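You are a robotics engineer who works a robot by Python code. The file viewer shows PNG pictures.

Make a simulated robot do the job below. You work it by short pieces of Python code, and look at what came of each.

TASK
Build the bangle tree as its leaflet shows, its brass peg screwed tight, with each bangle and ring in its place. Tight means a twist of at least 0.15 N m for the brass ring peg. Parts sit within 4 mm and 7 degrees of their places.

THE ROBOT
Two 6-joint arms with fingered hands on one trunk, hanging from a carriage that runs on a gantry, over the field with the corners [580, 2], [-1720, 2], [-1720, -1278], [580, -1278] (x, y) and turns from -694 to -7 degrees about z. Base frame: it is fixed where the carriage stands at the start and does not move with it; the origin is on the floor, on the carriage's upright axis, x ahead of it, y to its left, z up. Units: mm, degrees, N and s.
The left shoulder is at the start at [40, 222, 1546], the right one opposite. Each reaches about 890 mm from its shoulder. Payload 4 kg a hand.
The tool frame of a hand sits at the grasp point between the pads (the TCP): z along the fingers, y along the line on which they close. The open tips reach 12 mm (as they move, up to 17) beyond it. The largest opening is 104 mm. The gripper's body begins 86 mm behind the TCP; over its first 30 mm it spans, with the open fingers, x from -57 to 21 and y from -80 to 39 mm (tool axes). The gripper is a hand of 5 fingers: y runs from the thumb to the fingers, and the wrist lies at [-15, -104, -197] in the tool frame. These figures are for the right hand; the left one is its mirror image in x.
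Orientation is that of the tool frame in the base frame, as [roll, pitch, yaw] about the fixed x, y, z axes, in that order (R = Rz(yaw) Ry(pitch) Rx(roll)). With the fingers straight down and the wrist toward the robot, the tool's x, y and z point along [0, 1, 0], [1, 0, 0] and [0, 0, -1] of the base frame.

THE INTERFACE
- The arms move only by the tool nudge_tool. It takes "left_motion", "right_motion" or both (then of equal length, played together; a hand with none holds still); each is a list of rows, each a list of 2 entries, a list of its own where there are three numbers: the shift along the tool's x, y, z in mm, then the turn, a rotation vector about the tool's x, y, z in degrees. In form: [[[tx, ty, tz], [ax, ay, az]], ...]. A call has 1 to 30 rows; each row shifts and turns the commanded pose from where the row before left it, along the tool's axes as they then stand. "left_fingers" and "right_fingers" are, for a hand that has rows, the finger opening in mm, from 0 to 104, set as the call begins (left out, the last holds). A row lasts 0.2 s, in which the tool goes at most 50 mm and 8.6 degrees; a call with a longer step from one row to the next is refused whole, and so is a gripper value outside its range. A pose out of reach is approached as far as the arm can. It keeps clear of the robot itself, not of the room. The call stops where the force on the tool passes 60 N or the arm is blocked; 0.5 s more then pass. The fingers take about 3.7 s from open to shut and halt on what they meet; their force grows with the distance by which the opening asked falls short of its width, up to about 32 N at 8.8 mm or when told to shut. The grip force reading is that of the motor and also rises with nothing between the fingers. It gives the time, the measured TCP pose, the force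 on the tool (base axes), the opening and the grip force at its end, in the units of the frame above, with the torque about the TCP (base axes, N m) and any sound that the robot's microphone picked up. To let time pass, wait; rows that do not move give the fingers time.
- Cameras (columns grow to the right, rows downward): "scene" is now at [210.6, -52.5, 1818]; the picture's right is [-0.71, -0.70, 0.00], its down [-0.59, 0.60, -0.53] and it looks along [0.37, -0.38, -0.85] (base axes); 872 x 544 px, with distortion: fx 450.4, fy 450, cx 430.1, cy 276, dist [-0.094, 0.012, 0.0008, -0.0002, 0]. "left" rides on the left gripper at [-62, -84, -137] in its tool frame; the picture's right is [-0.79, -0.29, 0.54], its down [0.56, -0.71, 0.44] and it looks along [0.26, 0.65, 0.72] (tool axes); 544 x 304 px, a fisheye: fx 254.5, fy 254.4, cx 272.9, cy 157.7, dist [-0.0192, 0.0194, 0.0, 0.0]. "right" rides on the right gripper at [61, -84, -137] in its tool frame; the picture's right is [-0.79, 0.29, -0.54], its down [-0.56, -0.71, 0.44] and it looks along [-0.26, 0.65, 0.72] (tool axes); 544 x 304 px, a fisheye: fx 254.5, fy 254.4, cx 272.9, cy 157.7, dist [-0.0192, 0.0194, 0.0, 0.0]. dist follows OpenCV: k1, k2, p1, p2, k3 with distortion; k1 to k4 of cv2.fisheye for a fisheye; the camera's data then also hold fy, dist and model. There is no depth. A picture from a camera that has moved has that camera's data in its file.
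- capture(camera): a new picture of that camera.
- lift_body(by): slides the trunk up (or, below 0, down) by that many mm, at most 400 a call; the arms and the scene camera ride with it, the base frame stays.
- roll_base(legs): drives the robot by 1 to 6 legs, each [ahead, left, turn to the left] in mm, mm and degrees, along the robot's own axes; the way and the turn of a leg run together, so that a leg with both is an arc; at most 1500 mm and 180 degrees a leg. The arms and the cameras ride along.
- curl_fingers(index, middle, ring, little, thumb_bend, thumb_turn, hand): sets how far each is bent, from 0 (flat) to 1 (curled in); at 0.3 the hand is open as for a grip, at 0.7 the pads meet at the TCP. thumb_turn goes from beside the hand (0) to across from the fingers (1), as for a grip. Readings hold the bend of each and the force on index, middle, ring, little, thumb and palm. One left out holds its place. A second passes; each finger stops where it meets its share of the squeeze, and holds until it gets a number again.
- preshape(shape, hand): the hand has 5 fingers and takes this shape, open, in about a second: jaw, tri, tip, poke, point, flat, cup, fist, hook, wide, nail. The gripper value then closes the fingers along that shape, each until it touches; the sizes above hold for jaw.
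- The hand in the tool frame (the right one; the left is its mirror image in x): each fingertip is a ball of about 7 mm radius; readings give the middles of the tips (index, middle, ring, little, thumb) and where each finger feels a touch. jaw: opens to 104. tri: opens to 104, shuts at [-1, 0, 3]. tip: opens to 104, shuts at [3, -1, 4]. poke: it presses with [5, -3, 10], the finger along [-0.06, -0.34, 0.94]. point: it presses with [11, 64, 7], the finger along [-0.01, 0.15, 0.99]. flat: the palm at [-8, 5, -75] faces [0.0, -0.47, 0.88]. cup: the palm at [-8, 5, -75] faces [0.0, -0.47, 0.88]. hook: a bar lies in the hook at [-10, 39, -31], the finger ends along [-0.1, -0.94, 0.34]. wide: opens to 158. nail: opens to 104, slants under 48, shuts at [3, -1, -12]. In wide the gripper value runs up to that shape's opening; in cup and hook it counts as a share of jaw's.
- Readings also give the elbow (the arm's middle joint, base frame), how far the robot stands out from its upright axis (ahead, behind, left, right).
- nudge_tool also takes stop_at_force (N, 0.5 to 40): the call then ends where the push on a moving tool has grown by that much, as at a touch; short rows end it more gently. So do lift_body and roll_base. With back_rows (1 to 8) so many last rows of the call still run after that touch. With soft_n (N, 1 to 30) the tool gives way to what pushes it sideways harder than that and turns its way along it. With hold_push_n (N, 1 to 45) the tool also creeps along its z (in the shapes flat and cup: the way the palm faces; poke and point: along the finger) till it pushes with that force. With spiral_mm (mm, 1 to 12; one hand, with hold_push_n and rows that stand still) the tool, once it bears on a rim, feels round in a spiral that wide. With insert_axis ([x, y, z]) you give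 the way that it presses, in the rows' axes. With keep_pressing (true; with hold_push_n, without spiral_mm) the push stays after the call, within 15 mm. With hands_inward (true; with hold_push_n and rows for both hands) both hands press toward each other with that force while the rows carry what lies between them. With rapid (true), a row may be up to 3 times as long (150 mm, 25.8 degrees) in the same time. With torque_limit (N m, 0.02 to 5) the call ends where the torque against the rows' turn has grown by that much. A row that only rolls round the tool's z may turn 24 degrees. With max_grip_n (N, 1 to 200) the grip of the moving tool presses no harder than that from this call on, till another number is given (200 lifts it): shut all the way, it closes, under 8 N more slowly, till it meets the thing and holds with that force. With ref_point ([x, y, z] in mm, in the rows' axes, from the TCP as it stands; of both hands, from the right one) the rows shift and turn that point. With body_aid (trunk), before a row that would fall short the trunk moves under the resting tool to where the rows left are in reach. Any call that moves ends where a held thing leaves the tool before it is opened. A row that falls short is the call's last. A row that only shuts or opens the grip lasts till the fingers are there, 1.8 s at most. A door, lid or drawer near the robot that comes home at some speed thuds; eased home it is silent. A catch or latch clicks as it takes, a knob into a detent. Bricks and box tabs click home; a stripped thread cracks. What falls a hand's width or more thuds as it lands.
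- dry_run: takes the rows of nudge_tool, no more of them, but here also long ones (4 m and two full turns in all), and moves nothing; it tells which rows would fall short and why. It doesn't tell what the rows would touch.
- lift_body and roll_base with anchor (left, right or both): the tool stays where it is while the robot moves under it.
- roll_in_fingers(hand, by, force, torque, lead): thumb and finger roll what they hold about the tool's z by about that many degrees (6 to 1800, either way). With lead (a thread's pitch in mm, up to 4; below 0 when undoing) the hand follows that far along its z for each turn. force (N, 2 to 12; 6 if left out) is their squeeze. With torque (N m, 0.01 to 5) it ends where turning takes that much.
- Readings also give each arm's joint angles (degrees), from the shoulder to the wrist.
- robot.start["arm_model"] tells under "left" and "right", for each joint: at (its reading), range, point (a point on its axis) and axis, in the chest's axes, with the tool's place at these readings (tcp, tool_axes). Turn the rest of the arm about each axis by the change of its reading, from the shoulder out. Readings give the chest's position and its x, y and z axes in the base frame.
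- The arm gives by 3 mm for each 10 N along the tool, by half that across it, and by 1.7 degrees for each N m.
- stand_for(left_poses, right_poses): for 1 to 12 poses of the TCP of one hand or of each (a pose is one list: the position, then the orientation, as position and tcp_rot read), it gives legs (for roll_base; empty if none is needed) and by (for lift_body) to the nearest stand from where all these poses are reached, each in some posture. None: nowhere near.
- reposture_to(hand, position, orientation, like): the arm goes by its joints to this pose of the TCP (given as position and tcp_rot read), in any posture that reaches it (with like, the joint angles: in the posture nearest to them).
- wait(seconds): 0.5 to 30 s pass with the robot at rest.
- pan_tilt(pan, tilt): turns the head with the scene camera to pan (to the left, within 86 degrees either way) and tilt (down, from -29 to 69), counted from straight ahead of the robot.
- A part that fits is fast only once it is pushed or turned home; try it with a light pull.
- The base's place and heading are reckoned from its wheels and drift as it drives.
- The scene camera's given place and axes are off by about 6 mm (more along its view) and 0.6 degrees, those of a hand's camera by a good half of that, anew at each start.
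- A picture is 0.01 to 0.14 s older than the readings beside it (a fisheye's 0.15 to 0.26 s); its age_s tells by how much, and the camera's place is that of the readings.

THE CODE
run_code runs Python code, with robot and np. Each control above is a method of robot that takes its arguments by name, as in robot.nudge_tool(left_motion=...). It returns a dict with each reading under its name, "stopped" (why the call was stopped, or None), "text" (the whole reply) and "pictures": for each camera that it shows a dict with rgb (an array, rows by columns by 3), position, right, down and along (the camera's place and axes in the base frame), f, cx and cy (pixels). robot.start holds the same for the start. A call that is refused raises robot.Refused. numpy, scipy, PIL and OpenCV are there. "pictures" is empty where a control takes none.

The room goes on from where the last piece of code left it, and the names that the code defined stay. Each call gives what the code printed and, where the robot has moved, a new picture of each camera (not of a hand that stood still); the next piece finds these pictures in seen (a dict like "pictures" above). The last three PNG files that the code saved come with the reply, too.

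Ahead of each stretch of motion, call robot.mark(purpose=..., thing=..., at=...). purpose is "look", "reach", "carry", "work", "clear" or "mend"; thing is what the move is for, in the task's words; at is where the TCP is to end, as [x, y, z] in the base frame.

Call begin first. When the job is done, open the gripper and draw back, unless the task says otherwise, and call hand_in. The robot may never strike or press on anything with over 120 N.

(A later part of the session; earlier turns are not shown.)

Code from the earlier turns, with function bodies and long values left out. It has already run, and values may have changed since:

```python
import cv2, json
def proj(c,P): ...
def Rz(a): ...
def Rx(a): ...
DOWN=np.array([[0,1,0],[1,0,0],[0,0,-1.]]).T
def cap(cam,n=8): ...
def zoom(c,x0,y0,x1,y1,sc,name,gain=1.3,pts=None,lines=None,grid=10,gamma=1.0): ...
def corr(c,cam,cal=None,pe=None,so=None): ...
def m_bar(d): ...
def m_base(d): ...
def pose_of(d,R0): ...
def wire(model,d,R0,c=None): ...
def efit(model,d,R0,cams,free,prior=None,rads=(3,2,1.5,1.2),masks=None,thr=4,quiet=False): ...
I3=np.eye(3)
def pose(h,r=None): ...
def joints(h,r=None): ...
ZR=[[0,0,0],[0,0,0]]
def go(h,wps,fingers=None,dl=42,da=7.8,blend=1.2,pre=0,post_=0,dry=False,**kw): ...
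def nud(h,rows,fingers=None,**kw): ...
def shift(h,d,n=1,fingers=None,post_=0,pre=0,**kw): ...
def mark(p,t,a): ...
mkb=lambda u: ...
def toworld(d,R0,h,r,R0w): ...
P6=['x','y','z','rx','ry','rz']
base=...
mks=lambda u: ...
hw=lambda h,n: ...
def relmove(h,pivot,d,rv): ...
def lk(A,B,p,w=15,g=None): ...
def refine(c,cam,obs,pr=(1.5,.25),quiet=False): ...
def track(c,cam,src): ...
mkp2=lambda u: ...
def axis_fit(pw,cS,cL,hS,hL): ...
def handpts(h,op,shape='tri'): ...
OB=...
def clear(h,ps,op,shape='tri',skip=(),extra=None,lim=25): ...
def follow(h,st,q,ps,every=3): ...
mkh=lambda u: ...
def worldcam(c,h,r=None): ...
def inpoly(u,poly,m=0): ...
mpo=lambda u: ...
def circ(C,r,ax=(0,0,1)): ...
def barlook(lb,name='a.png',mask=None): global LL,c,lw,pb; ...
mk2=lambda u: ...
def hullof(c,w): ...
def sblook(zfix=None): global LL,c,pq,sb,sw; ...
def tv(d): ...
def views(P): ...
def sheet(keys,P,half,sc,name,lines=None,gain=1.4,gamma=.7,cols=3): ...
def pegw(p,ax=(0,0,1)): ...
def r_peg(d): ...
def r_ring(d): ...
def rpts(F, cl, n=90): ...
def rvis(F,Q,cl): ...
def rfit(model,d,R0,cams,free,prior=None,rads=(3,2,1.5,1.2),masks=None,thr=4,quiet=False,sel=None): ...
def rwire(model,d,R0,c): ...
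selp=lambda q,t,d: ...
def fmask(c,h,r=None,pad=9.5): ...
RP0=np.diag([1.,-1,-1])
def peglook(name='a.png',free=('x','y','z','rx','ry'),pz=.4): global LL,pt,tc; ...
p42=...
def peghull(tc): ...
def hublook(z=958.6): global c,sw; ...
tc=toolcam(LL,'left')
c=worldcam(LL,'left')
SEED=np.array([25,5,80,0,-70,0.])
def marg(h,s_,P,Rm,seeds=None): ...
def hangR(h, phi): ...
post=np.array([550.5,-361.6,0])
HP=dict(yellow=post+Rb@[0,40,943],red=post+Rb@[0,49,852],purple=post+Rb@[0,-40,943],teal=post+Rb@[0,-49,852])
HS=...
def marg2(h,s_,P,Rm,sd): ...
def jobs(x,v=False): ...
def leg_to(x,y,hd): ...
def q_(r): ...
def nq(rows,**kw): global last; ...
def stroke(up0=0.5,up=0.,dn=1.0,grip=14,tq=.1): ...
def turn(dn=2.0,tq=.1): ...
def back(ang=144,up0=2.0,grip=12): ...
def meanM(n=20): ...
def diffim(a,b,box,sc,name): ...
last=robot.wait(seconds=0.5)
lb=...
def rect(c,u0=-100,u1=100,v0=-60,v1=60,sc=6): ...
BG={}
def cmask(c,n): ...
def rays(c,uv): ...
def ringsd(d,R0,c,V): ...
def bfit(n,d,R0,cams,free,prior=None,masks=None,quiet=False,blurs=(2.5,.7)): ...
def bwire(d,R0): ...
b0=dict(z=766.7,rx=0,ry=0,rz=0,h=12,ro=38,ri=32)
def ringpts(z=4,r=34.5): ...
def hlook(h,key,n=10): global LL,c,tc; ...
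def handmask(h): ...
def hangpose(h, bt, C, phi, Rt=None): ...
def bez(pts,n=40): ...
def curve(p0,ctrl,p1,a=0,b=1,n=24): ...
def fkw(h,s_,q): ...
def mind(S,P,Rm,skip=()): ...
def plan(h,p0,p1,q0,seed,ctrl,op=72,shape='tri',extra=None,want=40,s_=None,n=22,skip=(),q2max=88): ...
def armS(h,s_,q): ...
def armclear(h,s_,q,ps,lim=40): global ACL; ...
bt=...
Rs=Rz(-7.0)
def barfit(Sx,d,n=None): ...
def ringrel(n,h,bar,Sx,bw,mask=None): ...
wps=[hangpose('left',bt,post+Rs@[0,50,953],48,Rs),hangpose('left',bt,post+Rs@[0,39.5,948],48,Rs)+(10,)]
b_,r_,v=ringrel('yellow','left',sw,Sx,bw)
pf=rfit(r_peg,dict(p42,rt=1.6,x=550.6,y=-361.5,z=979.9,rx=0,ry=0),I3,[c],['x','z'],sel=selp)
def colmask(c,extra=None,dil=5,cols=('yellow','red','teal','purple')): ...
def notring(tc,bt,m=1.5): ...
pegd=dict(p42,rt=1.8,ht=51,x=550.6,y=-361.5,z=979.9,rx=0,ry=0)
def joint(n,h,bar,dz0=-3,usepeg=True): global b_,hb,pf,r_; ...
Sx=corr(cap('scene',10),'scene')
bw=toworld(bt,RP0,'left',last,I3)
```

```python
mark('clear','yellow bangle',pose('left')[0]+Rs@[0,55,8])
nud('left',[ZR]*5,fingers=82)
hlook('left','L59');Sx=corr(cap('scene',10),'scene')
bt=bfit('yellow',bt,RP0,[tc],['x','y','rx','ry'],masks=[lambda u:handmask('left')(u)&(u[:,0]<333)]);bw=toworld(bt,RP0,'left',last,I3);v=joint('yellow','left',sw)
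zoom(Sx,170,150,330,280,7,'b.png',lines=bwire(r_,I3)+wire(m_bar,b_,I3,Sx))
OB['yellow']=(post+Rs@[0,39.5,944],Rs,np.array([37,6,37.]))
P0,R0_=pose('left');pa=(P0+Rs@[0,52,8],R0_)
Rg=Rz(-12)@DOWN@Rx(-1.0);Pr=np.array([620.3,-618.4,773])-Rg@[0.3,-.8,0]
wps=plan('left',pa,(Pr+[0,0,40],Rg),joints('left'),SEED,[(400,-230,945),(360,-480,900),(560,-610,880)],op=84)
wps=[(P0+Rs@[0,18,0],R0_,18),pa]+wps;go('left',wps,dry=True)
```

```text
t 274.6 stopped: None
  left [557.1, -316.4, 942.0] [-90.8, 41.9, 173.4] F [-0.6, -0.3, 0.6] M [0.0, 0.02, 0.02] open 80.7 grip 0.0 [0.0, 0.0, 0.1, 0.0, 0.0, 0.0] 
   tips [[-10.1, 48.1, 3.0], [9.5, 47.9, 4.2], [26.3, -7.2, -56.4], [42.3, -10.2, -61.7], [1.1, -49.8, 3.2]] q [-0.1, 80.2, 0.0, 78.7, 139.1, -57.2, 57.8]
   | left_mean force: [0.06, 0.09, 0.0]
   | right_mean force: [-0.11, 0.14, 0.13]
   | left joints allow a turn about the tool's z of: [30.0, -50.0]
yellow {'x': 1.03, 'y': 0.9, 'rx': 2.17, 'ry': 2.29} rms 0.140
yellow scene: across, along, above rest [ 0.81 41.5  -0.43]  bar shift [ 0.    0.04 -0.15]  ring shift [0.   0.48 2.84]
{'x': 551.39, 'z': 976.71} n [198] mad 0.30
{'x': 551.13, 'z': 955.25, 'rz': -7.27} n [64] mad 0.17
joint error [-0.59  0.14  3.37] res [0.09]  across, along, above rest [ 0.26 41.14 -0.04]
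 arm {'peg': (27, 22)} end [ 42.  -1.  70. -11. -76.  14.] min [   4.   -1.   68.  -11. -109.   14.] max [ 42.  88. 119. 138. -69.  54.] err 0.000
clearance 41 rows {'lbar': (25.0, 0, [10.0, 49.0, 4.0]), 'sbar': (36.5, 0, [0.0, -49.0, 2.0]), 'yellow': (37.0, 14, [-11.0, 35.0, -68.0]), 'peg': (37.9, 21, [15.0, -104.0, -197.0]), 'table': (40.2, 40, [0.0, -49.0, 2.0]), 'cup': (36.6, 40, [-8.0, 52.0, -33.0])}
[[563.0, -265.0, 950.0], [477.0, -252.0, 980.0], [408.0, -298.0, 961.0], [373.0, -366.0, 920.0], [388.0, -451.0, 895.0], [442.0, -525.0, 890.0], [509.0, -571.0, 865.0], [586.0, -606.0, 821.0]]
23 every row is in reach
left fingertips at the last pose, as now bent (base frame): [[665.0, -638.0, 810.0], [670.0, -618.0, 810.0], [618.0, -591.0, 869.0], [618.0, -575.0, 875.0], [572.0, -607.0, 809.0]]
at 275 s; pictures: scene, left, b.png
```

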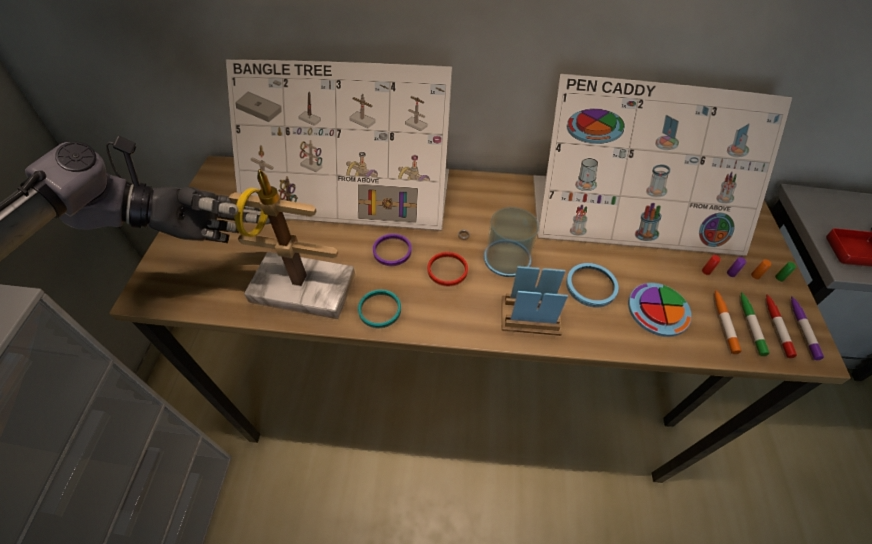

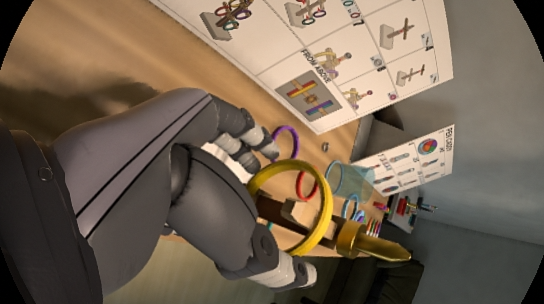

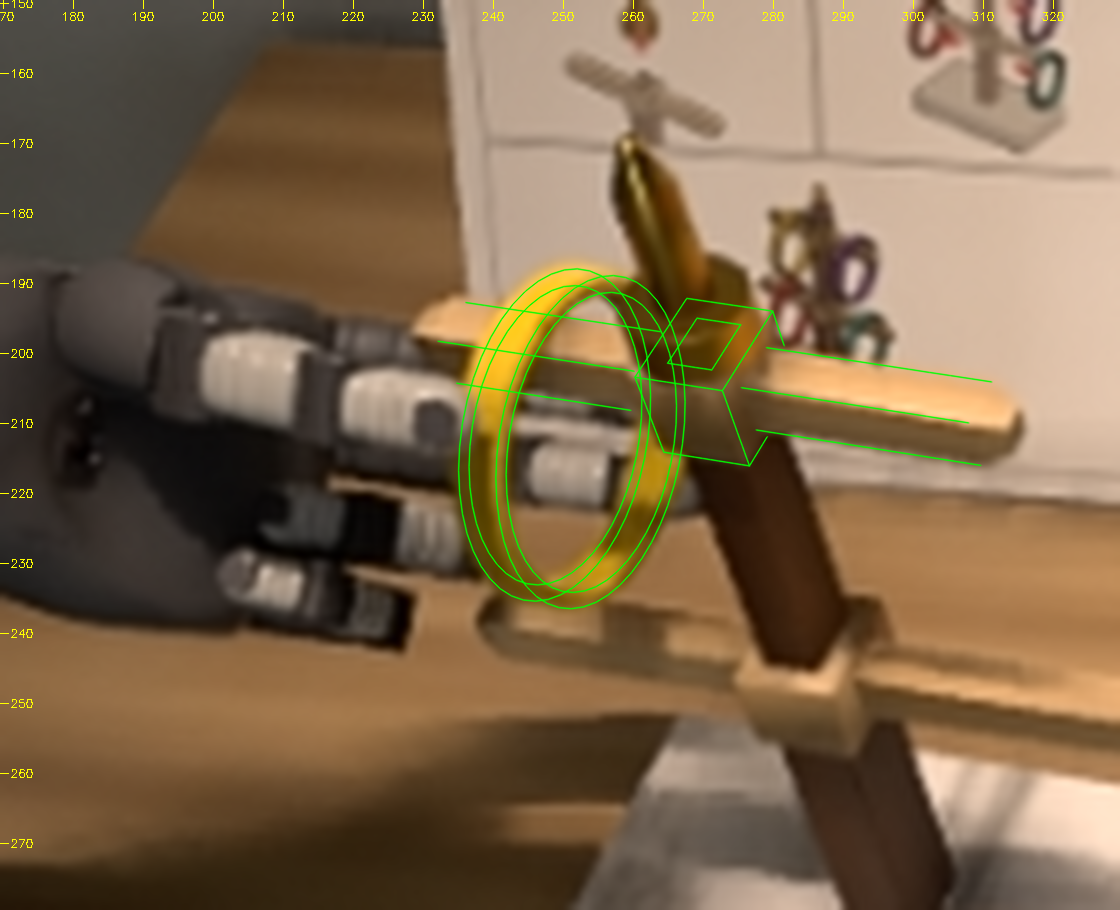

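```python
print({k:round(float(bw[k]),1) for k in P6}, pose_of(bw,I3)[1][:,2].round(3).tolist());bwy=dict(r_)
mark('reach','red bangle',Pr)
go('left',wps,post_=2)
hlook('left','L60');BG['red']=bfit('red',dict(b0,x=620.3,y=-618.4,z=767.5),I3,[c],['x','y'],masks=[handmask('left')])
zoom(c,220,120,420,304,5,'a.png',lines=bwire(BG['red'],I3))
```

```text
{'x': 556.5, 'y': -320.8, 'z': 940.6, 'rx': -88.3, 'ry': 14.3, 'rz': 128.9} [0.16, 0.987, 0.009]
t 279.8 stopped: None
  left [619.2, -619.6, 814.3] [179.0, 0.0, 77.9] F [0.1, -0.7, 0.6] M [0.01, 0.03, 0.02] open 80.7 grip 0.0 [0.1, 0.0, 0.1, 0.1, 0.0, 0.0] 
   tips [[-10.1, 48.1, 3.0], [9.5, 47.9, 4.2], [26.3, -7.2, -56.4], [42.3, -10.2, -61.7], [1.1, -49.1, 3.2]] q [42.6, -1.4, 0.0, 70.5, -10.6, -76.4, 14.2]
   | left_mean force: [0.6, -0.24, -0.01]
   | right_mean force: [-0.13, 0.33, -0.05]
   | left joints allow a turn about the tool's z of: [80.0, -70.0]
red {'x': 619.15, 'y': -618.19} rms 0.157
at 280 s; pictures: scene, left, a.png
```

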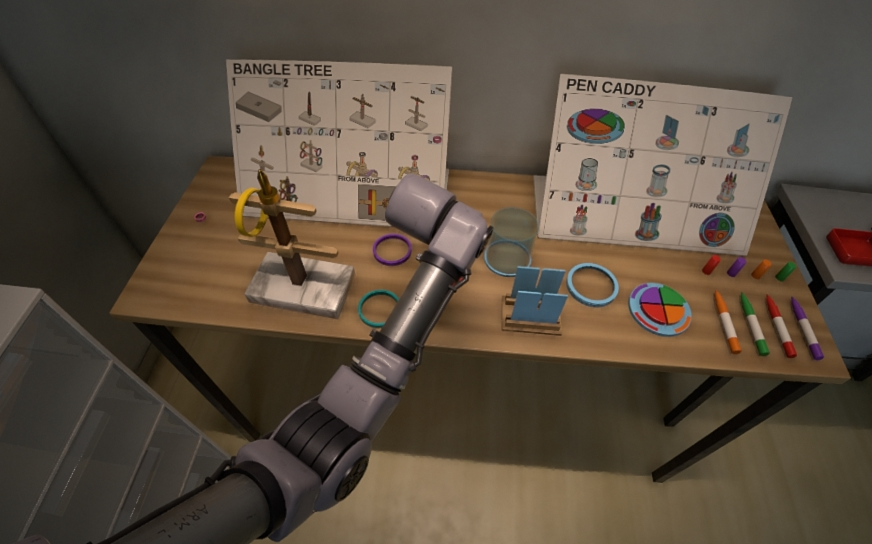

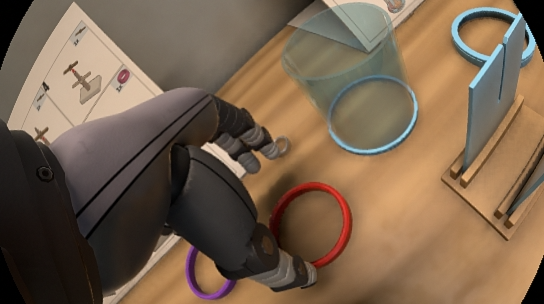

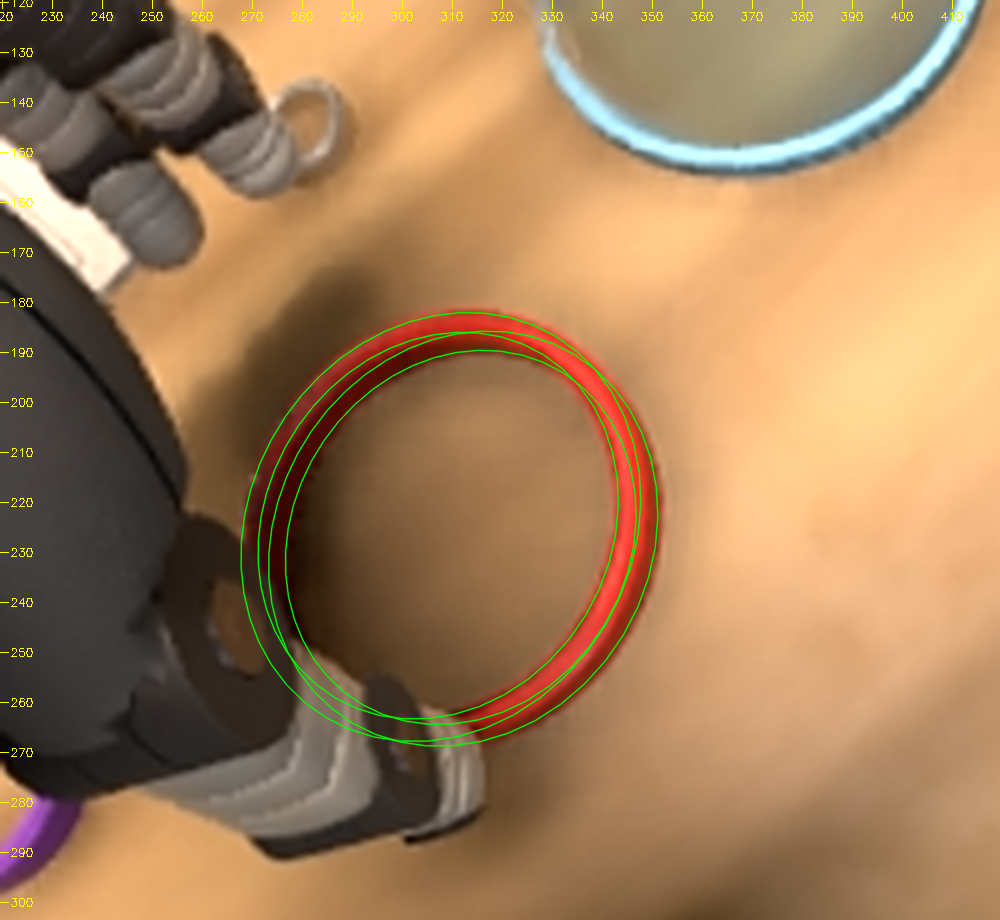

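```python
def pickb(h,n,Rg):
    global bt
    sg=1 if h=='left' else -1
    Pk=np.array([BG[n]['x'],BG[n]['y'],773])-Rg@[0.5*sg,-.5,0]
    go(h,[(Pk+[0,0,6],Rg)],dl=20)
    r=shift(h,(0,0,-10),n=6,stop_at_force=2)
    if not 770<r[h+'_position'][2]<776: print('unexpected height');return False
    nud(h,[ZR],fingers=0,max_grip_n=8)
    mark('carry',n+' bangle',HP[n])
    shift(h,(0,0,30),n=3,post_=2);hlook(h,'H'+n)
    bt=bfit(n,dict(b0,x=0,y=0,z=4.5),RP0,[tc],['x','y','rx','ry'],masks=[handmask(h)])
    zoom(tc,195,120,355,304,5,'a.png',lines=bwire(bt,RP0));return True
if pickb('left','red',Rg):
    Rl=Rz(-5.8);FE=np.array([-.7,-1.0,3.0])
    p0=pose('left');p1=hangpose('left',bt,post+Rl@[0,110,862]-FE,45,Rl)
    wps=plan('left',p0,p1,joints('left'),HS[0],[(540,-610,870),(360,-480,880),(400,-200,870)],extra=ringpts());go('left',wps,dry=True)
```

```text
t 280.8 stopped: None
  left [620.5, -618.0, 777.9] [179.0, 0.0, 77.9] F [-0.4, -0.5, -0.5] M [0.04, 0.04, 0.0] open 80.7 grip 0.0 [0.0, 0.1, 0.0, 0.0, 0.0, 0.1] 
   tips [[-10.1, 48.1, 3.0], [9.5, 47.9, 4.2], [26.3, -7.2, -56.4], [42.3, -10.2, -61.7], [1.1, -49.1, 3.2]] q [40.5, -1.3, 0.0, 67.3, -10.7, -71.2, 15.2]
   | left joints allow a turn about the tool's z of: [70.0, -70.0]
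t 282.6 stopped: stopped in row 6 (left hand): the force on the tool changed by as much as was asked; the commanded pose now lies on the row's line, as far along as the tool got
  left [620.1, -617.2, 771.7] [179.1, 0.0, 77.9] F [0.6, 0.4, 1.4] M [0.03, 0.05, -0.03] open 83.9 grip 0.2 [0.0, 0.1, 0.0, 0.1, 1.2, 0.0] 
   tips [[-10.1, 48.1, 3.0], [9.5, 47.9, 4.2], [26.3, -7.2, -56.4], [42.3, -10.2, -61.7], [-0.4, -49.1, 2.3]] q [40.4, -1.2, 0.0, 66.3, -10.7, -70.0, 15.4]
   | left_touch: [-, -, -, -, [-2.0, -53.4, 11.0]]
   | left joints allow a turn about the tool's z of: [70.0, -70.0]
   | stopped in row 6 (left hand): the force on the tool changed by as much as was asked; the commanded pose now lies on the row's line, as far along as the tool got
t 284.4 stopped: None
  left [619.6, -617.4, 771.9] [179.2, 0.0, 77.8] F [-1.1, -0.2, 1.4] M [0.03, 0.12, -0.01] open 69.0 grip 8.1 [3.6, 2.8, 0.1, 0.1, 8.2, 0.1] 
   tips [[-8.9, 37.1, 4.5], [10.0, 37.8, 4.3], [26.6, -6.7, -60.9], [42.6, -9.8, -66.4], [-0.3, -46.1, 3.6]] q [40.5, -1.2, 0.0, 66.2, -10.7, -70.2, 15.4]
   | left_mean force: [-0.54, 0.14, 1.3]
   | left_touch: [[-6.8, 31.4, 3.9], [9.5, 32.0, 4.2], -, -, [0.1, -44.3, 5.6]]
   | right_mean force: [-0.08, 0.1, 0.15]
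   | left joints allow a turn about the tool's z of: [70.0, -70.0]
t 285.6 stopped: None
  left [621.7, -617.1, 802.0] [179.1, 0.0, 77.9] F [0.4, 0.6, 0.2] M [0.03, 0.02, 0.01] open 67.6 grip 7.3 [3.8, 3.4, 0.0, 0.0, 7.2, 0.0] 
   tips [[-8.9, 37.1, 4.5], [10.0, 37.8, 4.3], [26.8, -5.2, -65.7], [43.0, -6.7, -70.9], [1.5, -46.0, 2.7]] q [41.7, -1.3, 0.0, 69.5, -10.5, -74.5, 14.5]
   | left_mean force: [-0.47, 0.29, -0.47]
   | left_touch: [[-6.6, 31.2, 4.5], [10.4, 32.4, 4.3], -, -, [1.3, -40.0, 2.4]]
   | right_mean force: [0.37, 0.59, 0.38]
   | left joints allow a turn about the tool's z of: [80.0, -70.0]
red {'x': 0.69, 'y': -3.57, 'rx': 1.39, 'ry': -1.35} rms 0.128
 arm {'yellow': (33, 20), 'shelf': (36, 39)} end [ 13.  66.  55. 126. -73.  43.] min [-10.  -1.  55.  -9. -93.  15.] max [ 41.  86. 127. 126. -73.  51.] err 0.000
clearance 42 rows {'table': (26.5, 41, [47.0, 35.0, -68.0]), 'cup': (31.3, 0, [-34.0, 0.0, 4.0]), 'lbar': (21.6, 41, [-17.0, -30.0, 4.0]), 'yellow': (37.9, 25, [-11.0, 5.0, -90.0]), 'base': (34.3, 41, [10.0, 43.0, 4.0])}
[[622.0, -617.0, 802.0], [508.0, -574.0, 839.0], [426.0, -532.0, 846.0], [368.0, -472.0, 826.0], [369.0, -389.0, 826.0], [417.0, -308.0, 848.0], [470.0, -239.0, 867.0], [531.0, -224.0, 858.0]]
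22 every row is in reach
left fingertips at the last pose, as now bent (base frame): [[596.0, -253.0, 836.0], [583.0, -252.0, 823.0], [548.0, -178.0, 843.0], [536.0, -172.0, 833.0], [531.0, -248.0, 888.0]]
at 286 s; pictures: scene, left, a.png
```

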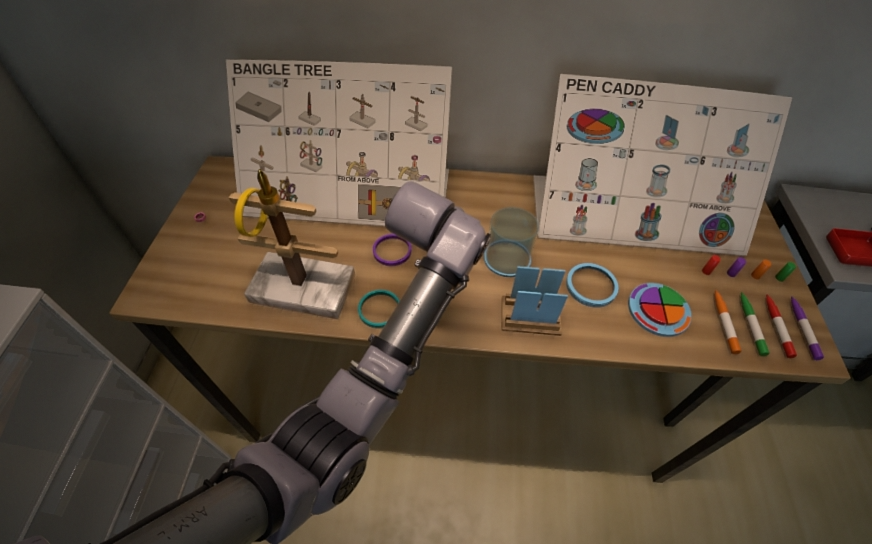

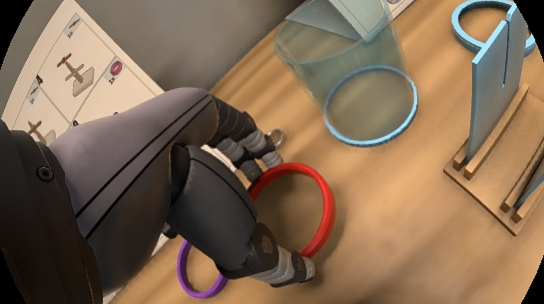

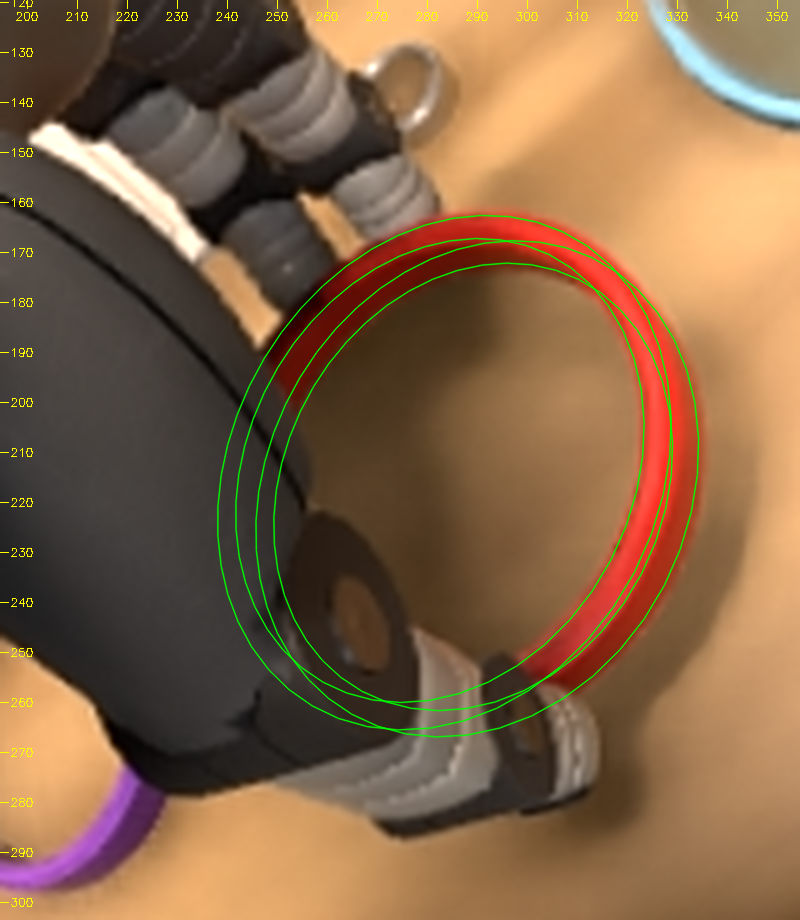

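```python
bt.update(rx=1.2,ry=-0.2)
Rh=Rl@Rx(2.3)
p1=hangpose('left',bt,post+Rl@[0,110,863]-FE,45,Rh)
wps=plan('left',p0,p1,joints('left'),HS[0],[(540,-610,870),(360,-480,880),(400,-200,870)],extra=ringpts())
if ACL>22:
    go('left',wps,post_=2)
    hlook('left','L61');Sx=corr(cap('scene',10),'scene')
    bt=bfit('red',bt,RP0,[tc],['x','y','rx','ry'],masks=[handmask('left')]);bw=toworld(bt,RP0,'left',last,I3)
    lb.update(x=550.6,y=-361.2,z=867.3,rx=0,ry=0,rz=-5.8)
    b_,r_,v=ringrel('red','left',lb,Sx,bw)
    zoom(c,200,90,440,304,5,'a.png',lines=bwire(bw,I3)+wire(m_bar,lb,I3,c)+wire(m_base,base,I3,c))
    zoom(Sx,130,170,370,350,5,'b.png',gamma=.7,lines=bwire(r_,I3)+wire(m_bar,b_,I3,Sx))
```

```text
arm {'yellow': (33, 19), 'shelf': (37, 38)} end [ 10.  67.  58. 127. -70.  44.] min [-12.  -1.  58.  -9. -91.  15.] max [ 41.  88. 123. 131. -70.  48.] err 0.000
clearance 41 rows {'table': (29.2, 40, [47.0, 35.0, -68.0]), 'cup': (30.2, 0, [-34.0, 0.0, 4.0]), 'lbar': (21.0, 40, [-17.0, -30.0, 4.0]), 'base': (35.9, 40, [10.0, 43.0, 4.0]), 'yellow': (37.7, 20, [15.0, -104.0, -197.0])}
[[622.0, -617.0, 802.0], [518.0, -587.0, 833.0], [439.0, -542.0, 837.0], [372.0, -479.0, 819.0], [364.0, -397.0, 822.0], [415.0, -316.0, 849.0], [475.0, -244.0, 874.0], [533.0, -222.0, 863.0]]
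t 290.2 stopped: None
  left [564.5, -249.1, 857.1] [-94.8, 44.8, 171.6] F [0.3, -0.1, 0.9] M [0.0, 0.03, 0.0] open 70.9 grip 8.0 [3.7, 3.4, 0.1, 0.0, 7.1, 0.0] 
   tips [[-8.9, 37.1, 4.5], [10.0, 37.8, 4.3], [26.8, -5.2, -65.7], [43.0, -6.7, -70.9], [0.0, -46.0, 3.3]] q [9.6, 67.6, 0.0, 58.4, 126.9, -69.7, 44.3]
   | left_mean force: [0.1, 0.19, -0.42]
   | left_touch: [[-6.9, 30.4, 3.8], [10.2, 31.7, 3.8], -, -, [0.4, -40.5, 4.7]]
   | right_mean force: [-0.23, 0.37, -0.74]
   | left joints allow a turn about the tool's z of: [50.0, -40.0]
red {'x': 0.23, 'y': -3.76, 'rx': 0.49, 'ry': -0.12} rms 0.163
red scene: across, along, above rest [ -0.3  108.73   6.56]  bar shift [0.   0.51 1.13]  ring shift [0.   0.99 1.43]
at 290 s; pictures: scene, left, a.png, b.png
```

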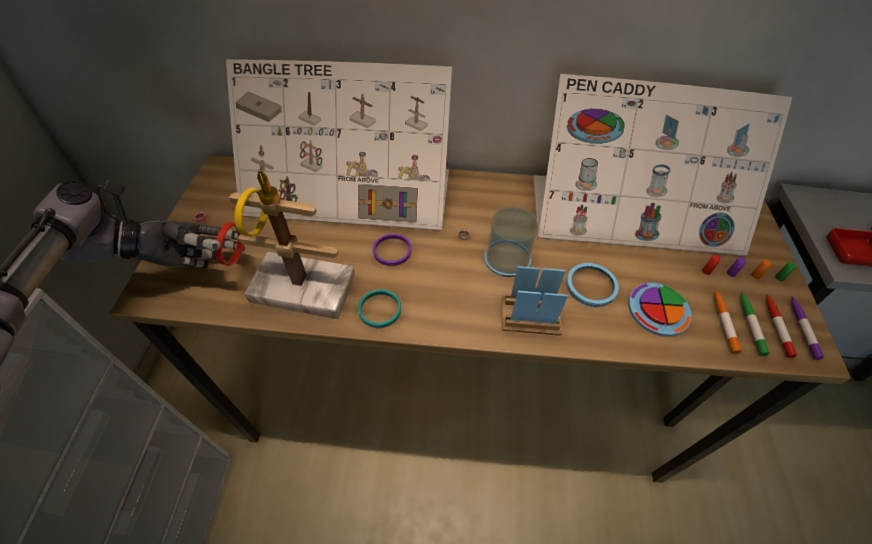

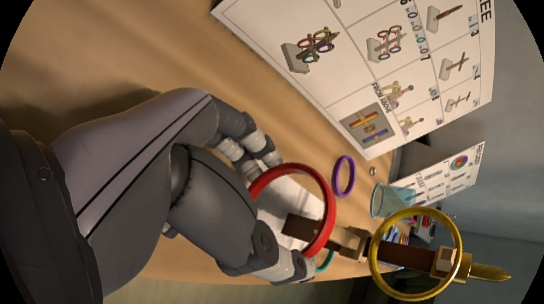

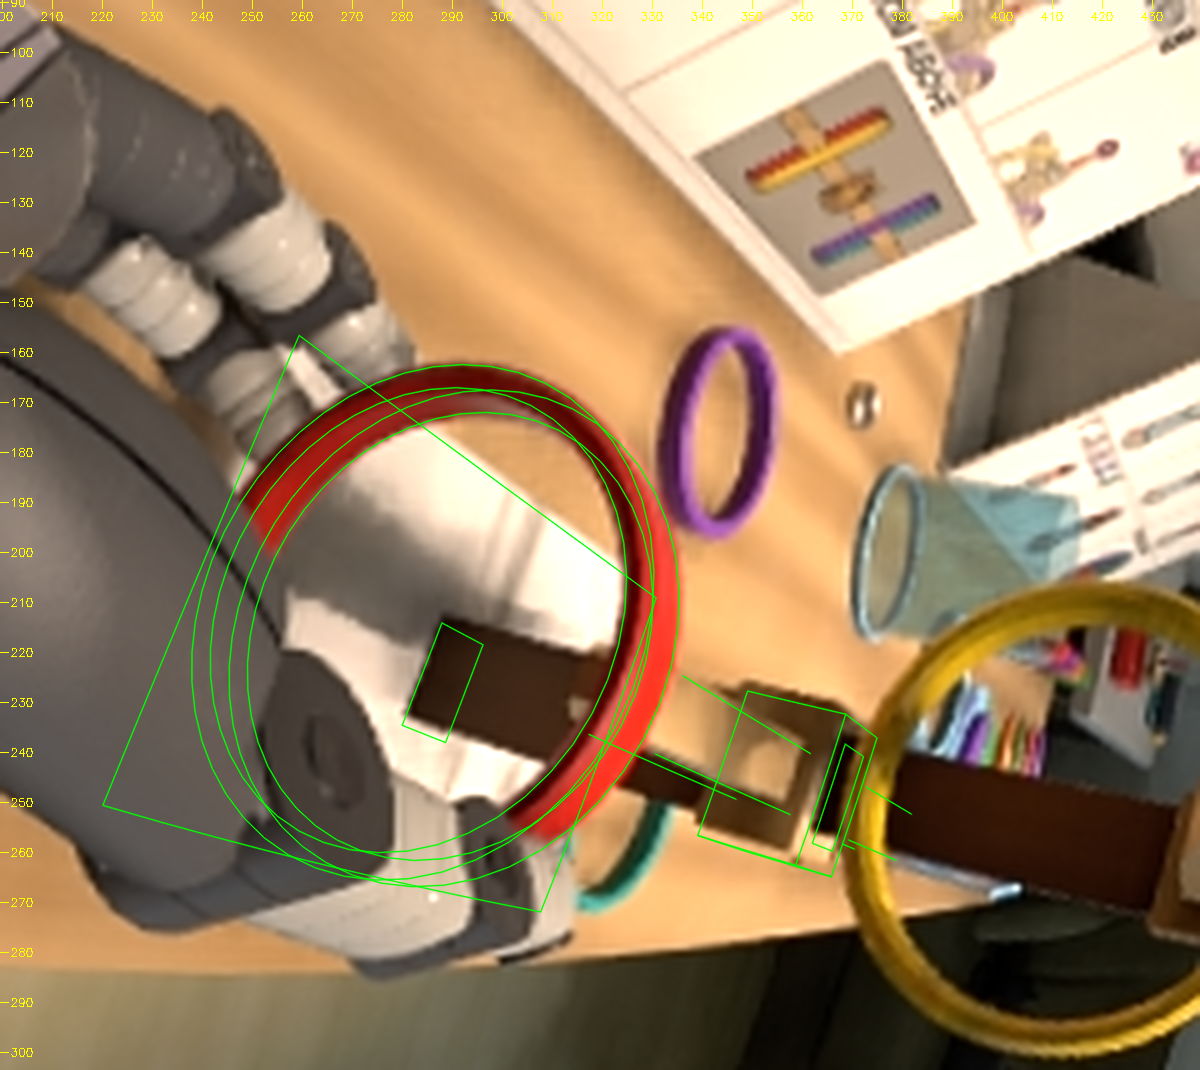

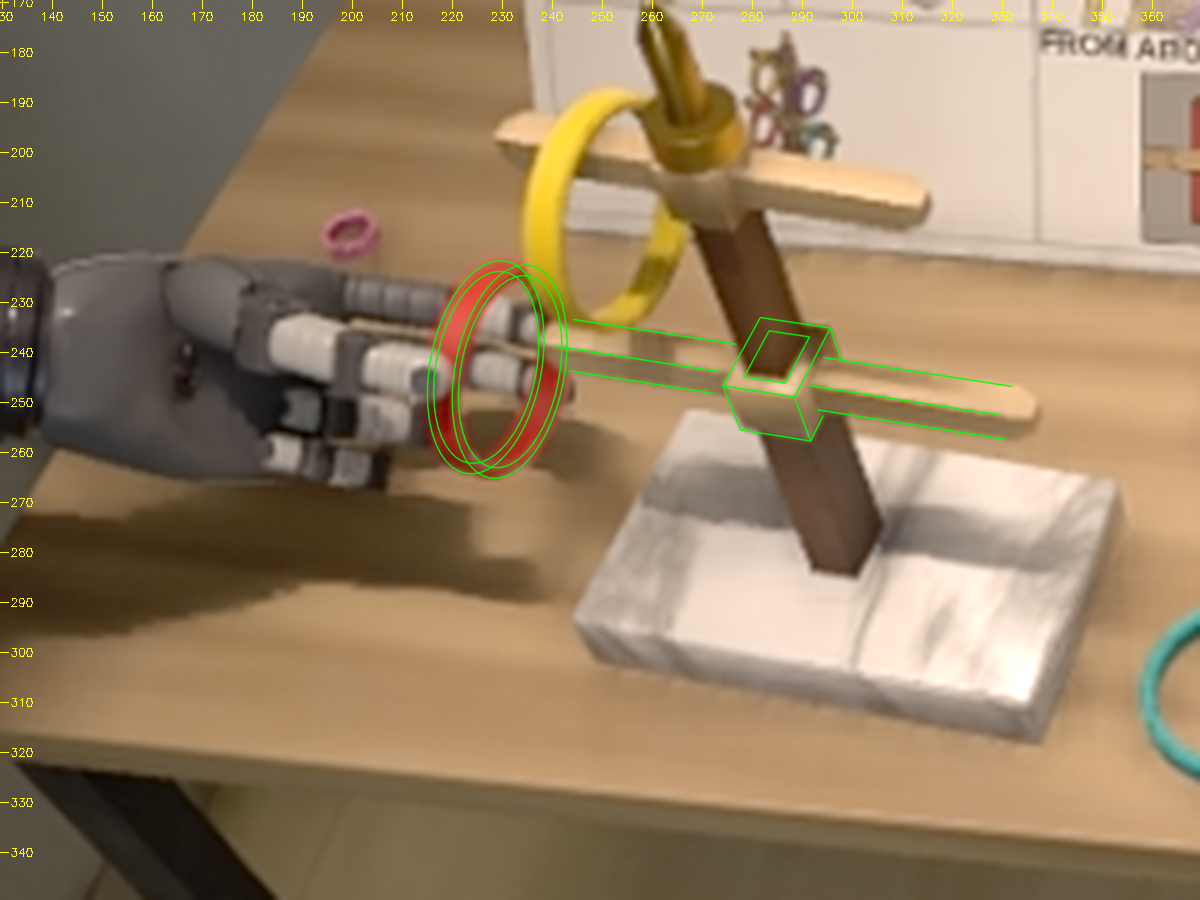

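```python
shift('left',Rl@[0.5,-59.5,-2.5],n=5,post_=2,stop_at_force=4)
hlook('left','L62');Sx=corr(cap('scene',10),'scene');bw=toworld(bt,RP0,'left',last,I3)
def joint2(n,h,bar,dz0=-1.5):
    global b_,r_,hb
    b_,r_,v=ringrel(n,h,bar,Sx,bw)
    es=(pose_of(r_,I3)[0]-pose_of(bw,I3)[0])-(pose_of(b_,I3)[0]-pose_of(bar,I3)[0])
    nr=notring(tc,bt);hm=handmask(h)
    hb=efit(m_bar,dict(bar,z=bar['z']+dz0),I3,[c],['x','z','rz'],rads=(4,3,2,1.5,1.2),masks=[lambda u:nr(u)&hm(u)],prior=dict(rz=1))
    rows_=[];rhs=[];C=pose_of(bw,I3)[0]
    for cam,X,e in [(Sx,C,es),(c,pose_of(bar,I3)[0]+[0,0,10],pose_of(bar,I3)[0]-pose_of(hb,I3)[0])]:
        d=X-cam['position'];d/=np.linalg.norm(d);Pj=np.eye(3)-np.outer(d,d);rows_.append(Pj);rhs.append(Pj@e)
    e,res_,_,_=np.linalg.lstsq(np.vstack(rows_),np.concatenate(rhs),rcond=None);pb,Rbb=pose_of(dict(bar,rz=hb['rz']),I3)
    v=Rbb.T@(C+e-pb)-[0,0,bar['z1']-31.1];print('joint error',e,'res',res_,' across, along, above rest',v);return v
v=joint2('red','left',lb)
zoom(c,220,130,420,304,5,'a.png',lines=wire(m_bar,hb,I3,c))
zoom(Sx,180,180,340,310,7,'b.png',gamma=.7,lines=bwire(r_,I3)+wire(m_bar,b_,I3,Sx))
```

```text
t 293.3 stopped: None
  left [559.0, -306.8, 854.5] [-94.3, 45.1, 171.8] F [-0.2, -0.5, -0.4] M [0.01, 0.05, 0.01] open 70.9 grip 8.3 [3.7, 3.3, 0.0, 0.0, 7.1, 0.0] 
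   tips [[-8.9, 37.1, 4.5], [10.0, 37.8, 4.3], [26.8, -5.2, -65.7], [43.0, -6.7, -70.9], [0.0, -46.0, 3.3]] q [3.0, 68.0, 0.0, 72.3, 127.6, -58.5, 50.6]
   | left_mean force: [0.12, -0.28, -0.11]
   | left_touch: [[-7.7, 32.1, 3.3], [10.6, 31.9, 3.3], -, -, [1.3, -39.7, 4.7]]
   | right_mean force: [0.32, 0.07, -0.31]
   | left joints allow a turn about the tool's z of: [70.0, -60.0]
red scene: across, along, above rest [ 0.24 48.71  3.39]  bar shift [0.   1.05 0.94]  ring shift [ 0.   -0.56  0.65]
{'x': 550.81, 'z': 865.43, 'rz': -5.5} n [154] mad 0.17
joint error [-0.46 -2.17  0.69] res [0.16]  across, along, above rest [ 0.09 48.11  4.38]
at 293 s; pictures: scene, left, a.png, b.png
```

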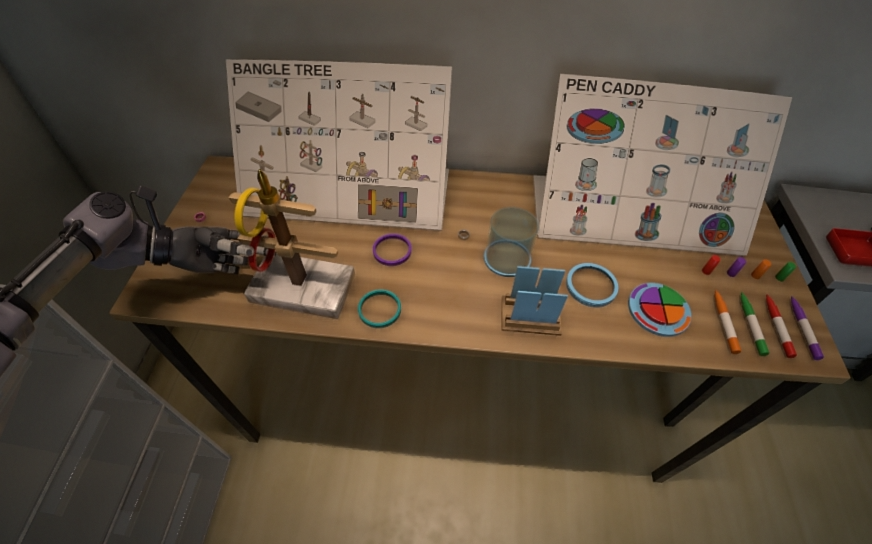

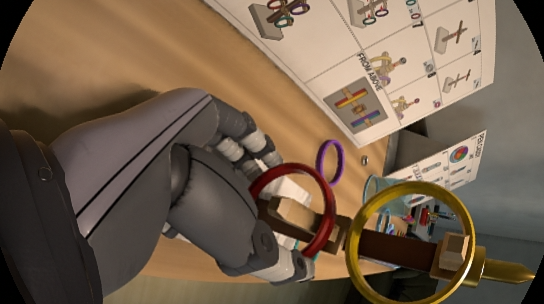

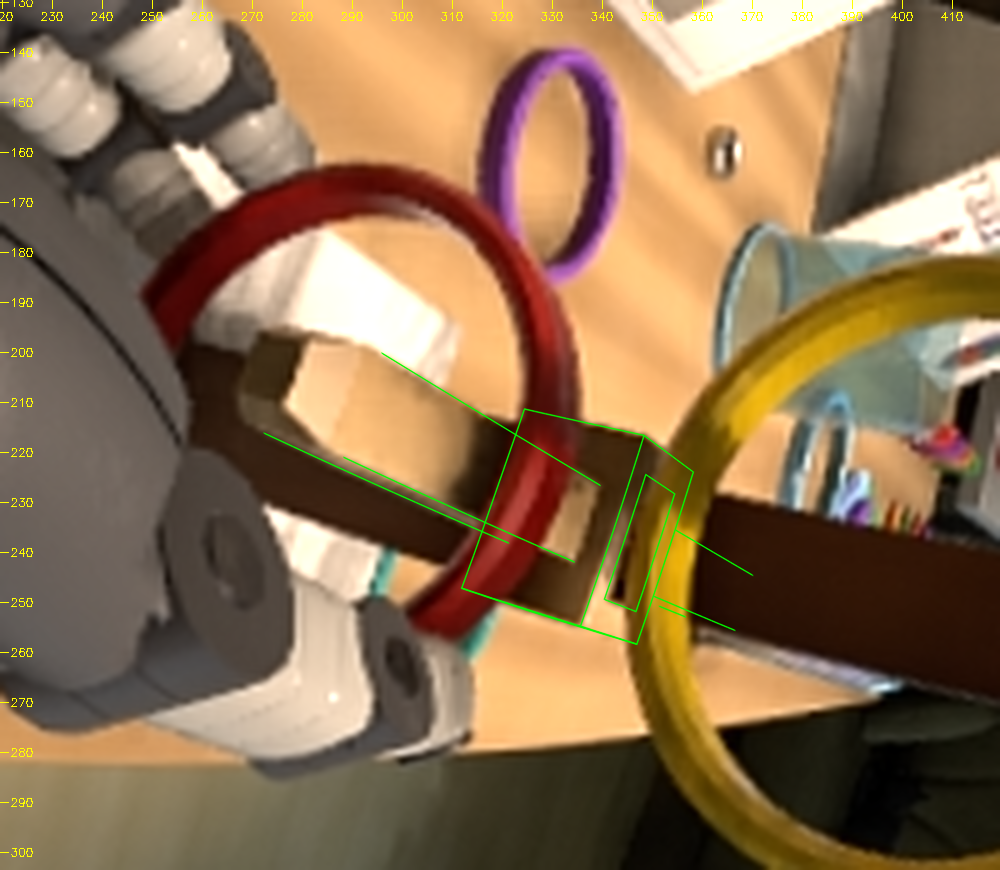

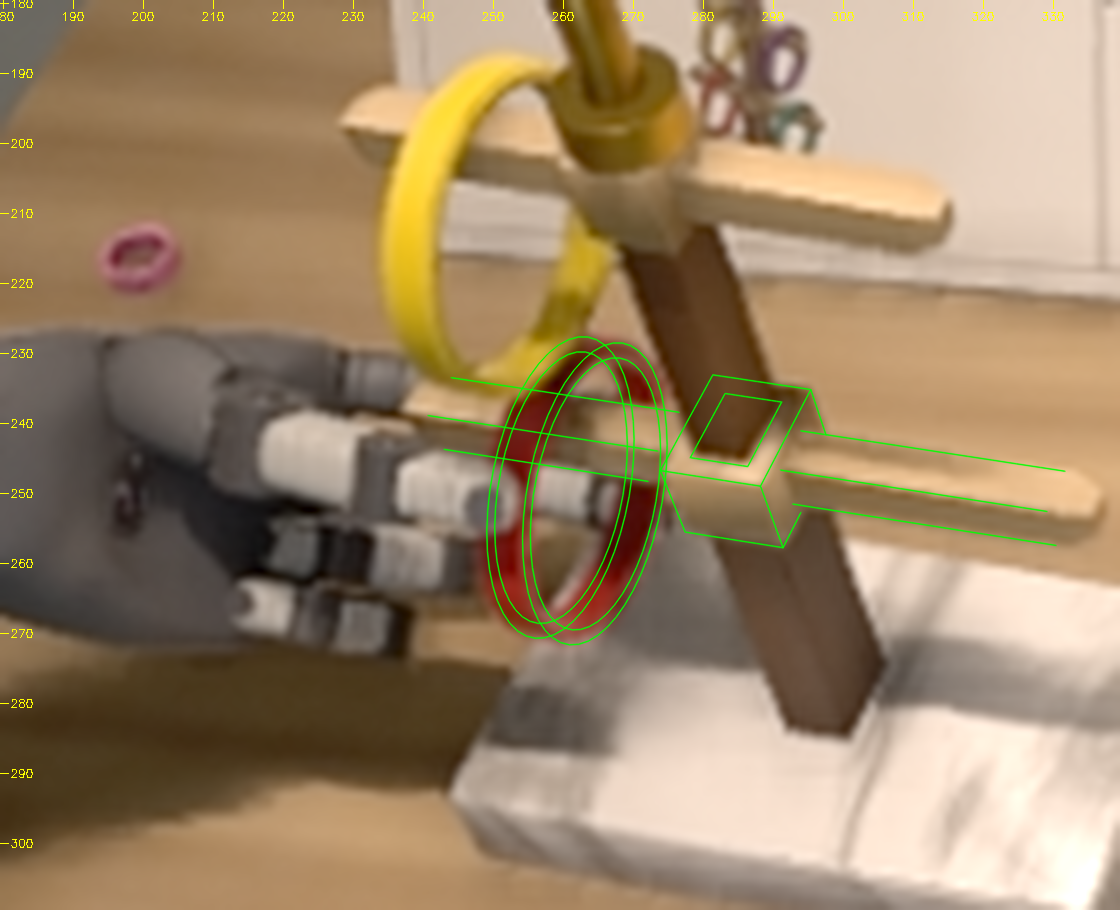

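```python
r=shift('left',Rl@[0,0.8,-3.4],n=2,post_=1,stop_at_force=2.5)
if not r['stopped']:
    mark('clear','red bangle',pose('left')[0]+Rl@[0,60,10])
    nud('left',[ZR]*5,fingers=81)
hlook('left','L63');Sx=corr(cap('scene',10),'scene')
bt=bfit('red',bt,RP0,[tc],['x','y','rx','ry'],masks=[handmask('left')]);bw=toworld(bt,RP0,'left',last,I3);v=joint2('red','left',lb);print(pose_of(bw,I3)[1][:,2].round(3).tolist())
zoom(Sx,180,180,340,310,7,'b.png',gamma=.7,lines=bwire(r_,I3)+wire(m_bar,b_,I3,Sx))
```

```text
t 294.0 stopped: None
  left [559.4, -305.1, 851.4] [-94.3, 45.0, 171.8] F [0.6, -1.1, -0.6] M [0.0, 0.0, 0.02] open 70.7 grip 7.9 [3.9, 3.1, 0.1, 0.1, 6.9, 0.0] 
   tips [[-8.9, 37.1, 4.5], [10.0, 37.8, 4.3], [26.8, -5.2, -65.7], [43.0, -6.7, -70.9], [0.0, -46.0, 3.3]] q [3.2, 67.6, 0.0, 71.7, 127.3, -58.9, 50.2]
   | left_touch: [[-7.1, 31.9, 4.3], [9.8, 32.2, 3.5], -, -, [1.0, -39.8, 4.3]]
   | left joints allow a turn about the tool's z of: [70.0, -60.0]
t 296.0 stopped: None
  left [559.5, -304.9, 851.5] [-94.2, 45.0, 171.9] F [-0.6, 0.8, 0.3] M [-0.04, -0.01, 0.01] open 80.5 grip 0.1 [0.0, 0.0, 0.0, 0.0, 0.1, 0.0] 
   tips [[-9.4, 46.7, 3.2], [10.0, 48.3, 3.7], [26.3, -6.8, -55.9], [42.1, -9.7, -61.9], [-0.1, -48.4, 1.8]] q [3.2, 67.6, 0.0, 71.7, 127.3, -58.8, 50.3]
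   | left_mean force: [-0.28, 0.02, 0.02]
   | right_mean force: [0.03, -0.1, -0.05]
   | left joints allow a turn about the tool's z of: [70.0, -60.0]
red {'x': 1.8, 'y': -5.28, 'rx': 0.41, 'ry': -8.29} rms 0.191
red scene: across, along, above rest [-1.08 45.23 -2.89]  bar shift [0.   0.64 2.14]  ring shift [ 0.  -6.4 -1.4]
{'x': 551.54, 'z': 865.22, 'rz': -4.41} n [158] mad 0.24
joint error [-1.25 -8.12 -1.65] res [0.11]  across, along, above rest [-1.15 44.06 -1.  ]
[-0.008, 0.998, -0.056]
at 296 s; pictures: scene, left, b.png
```

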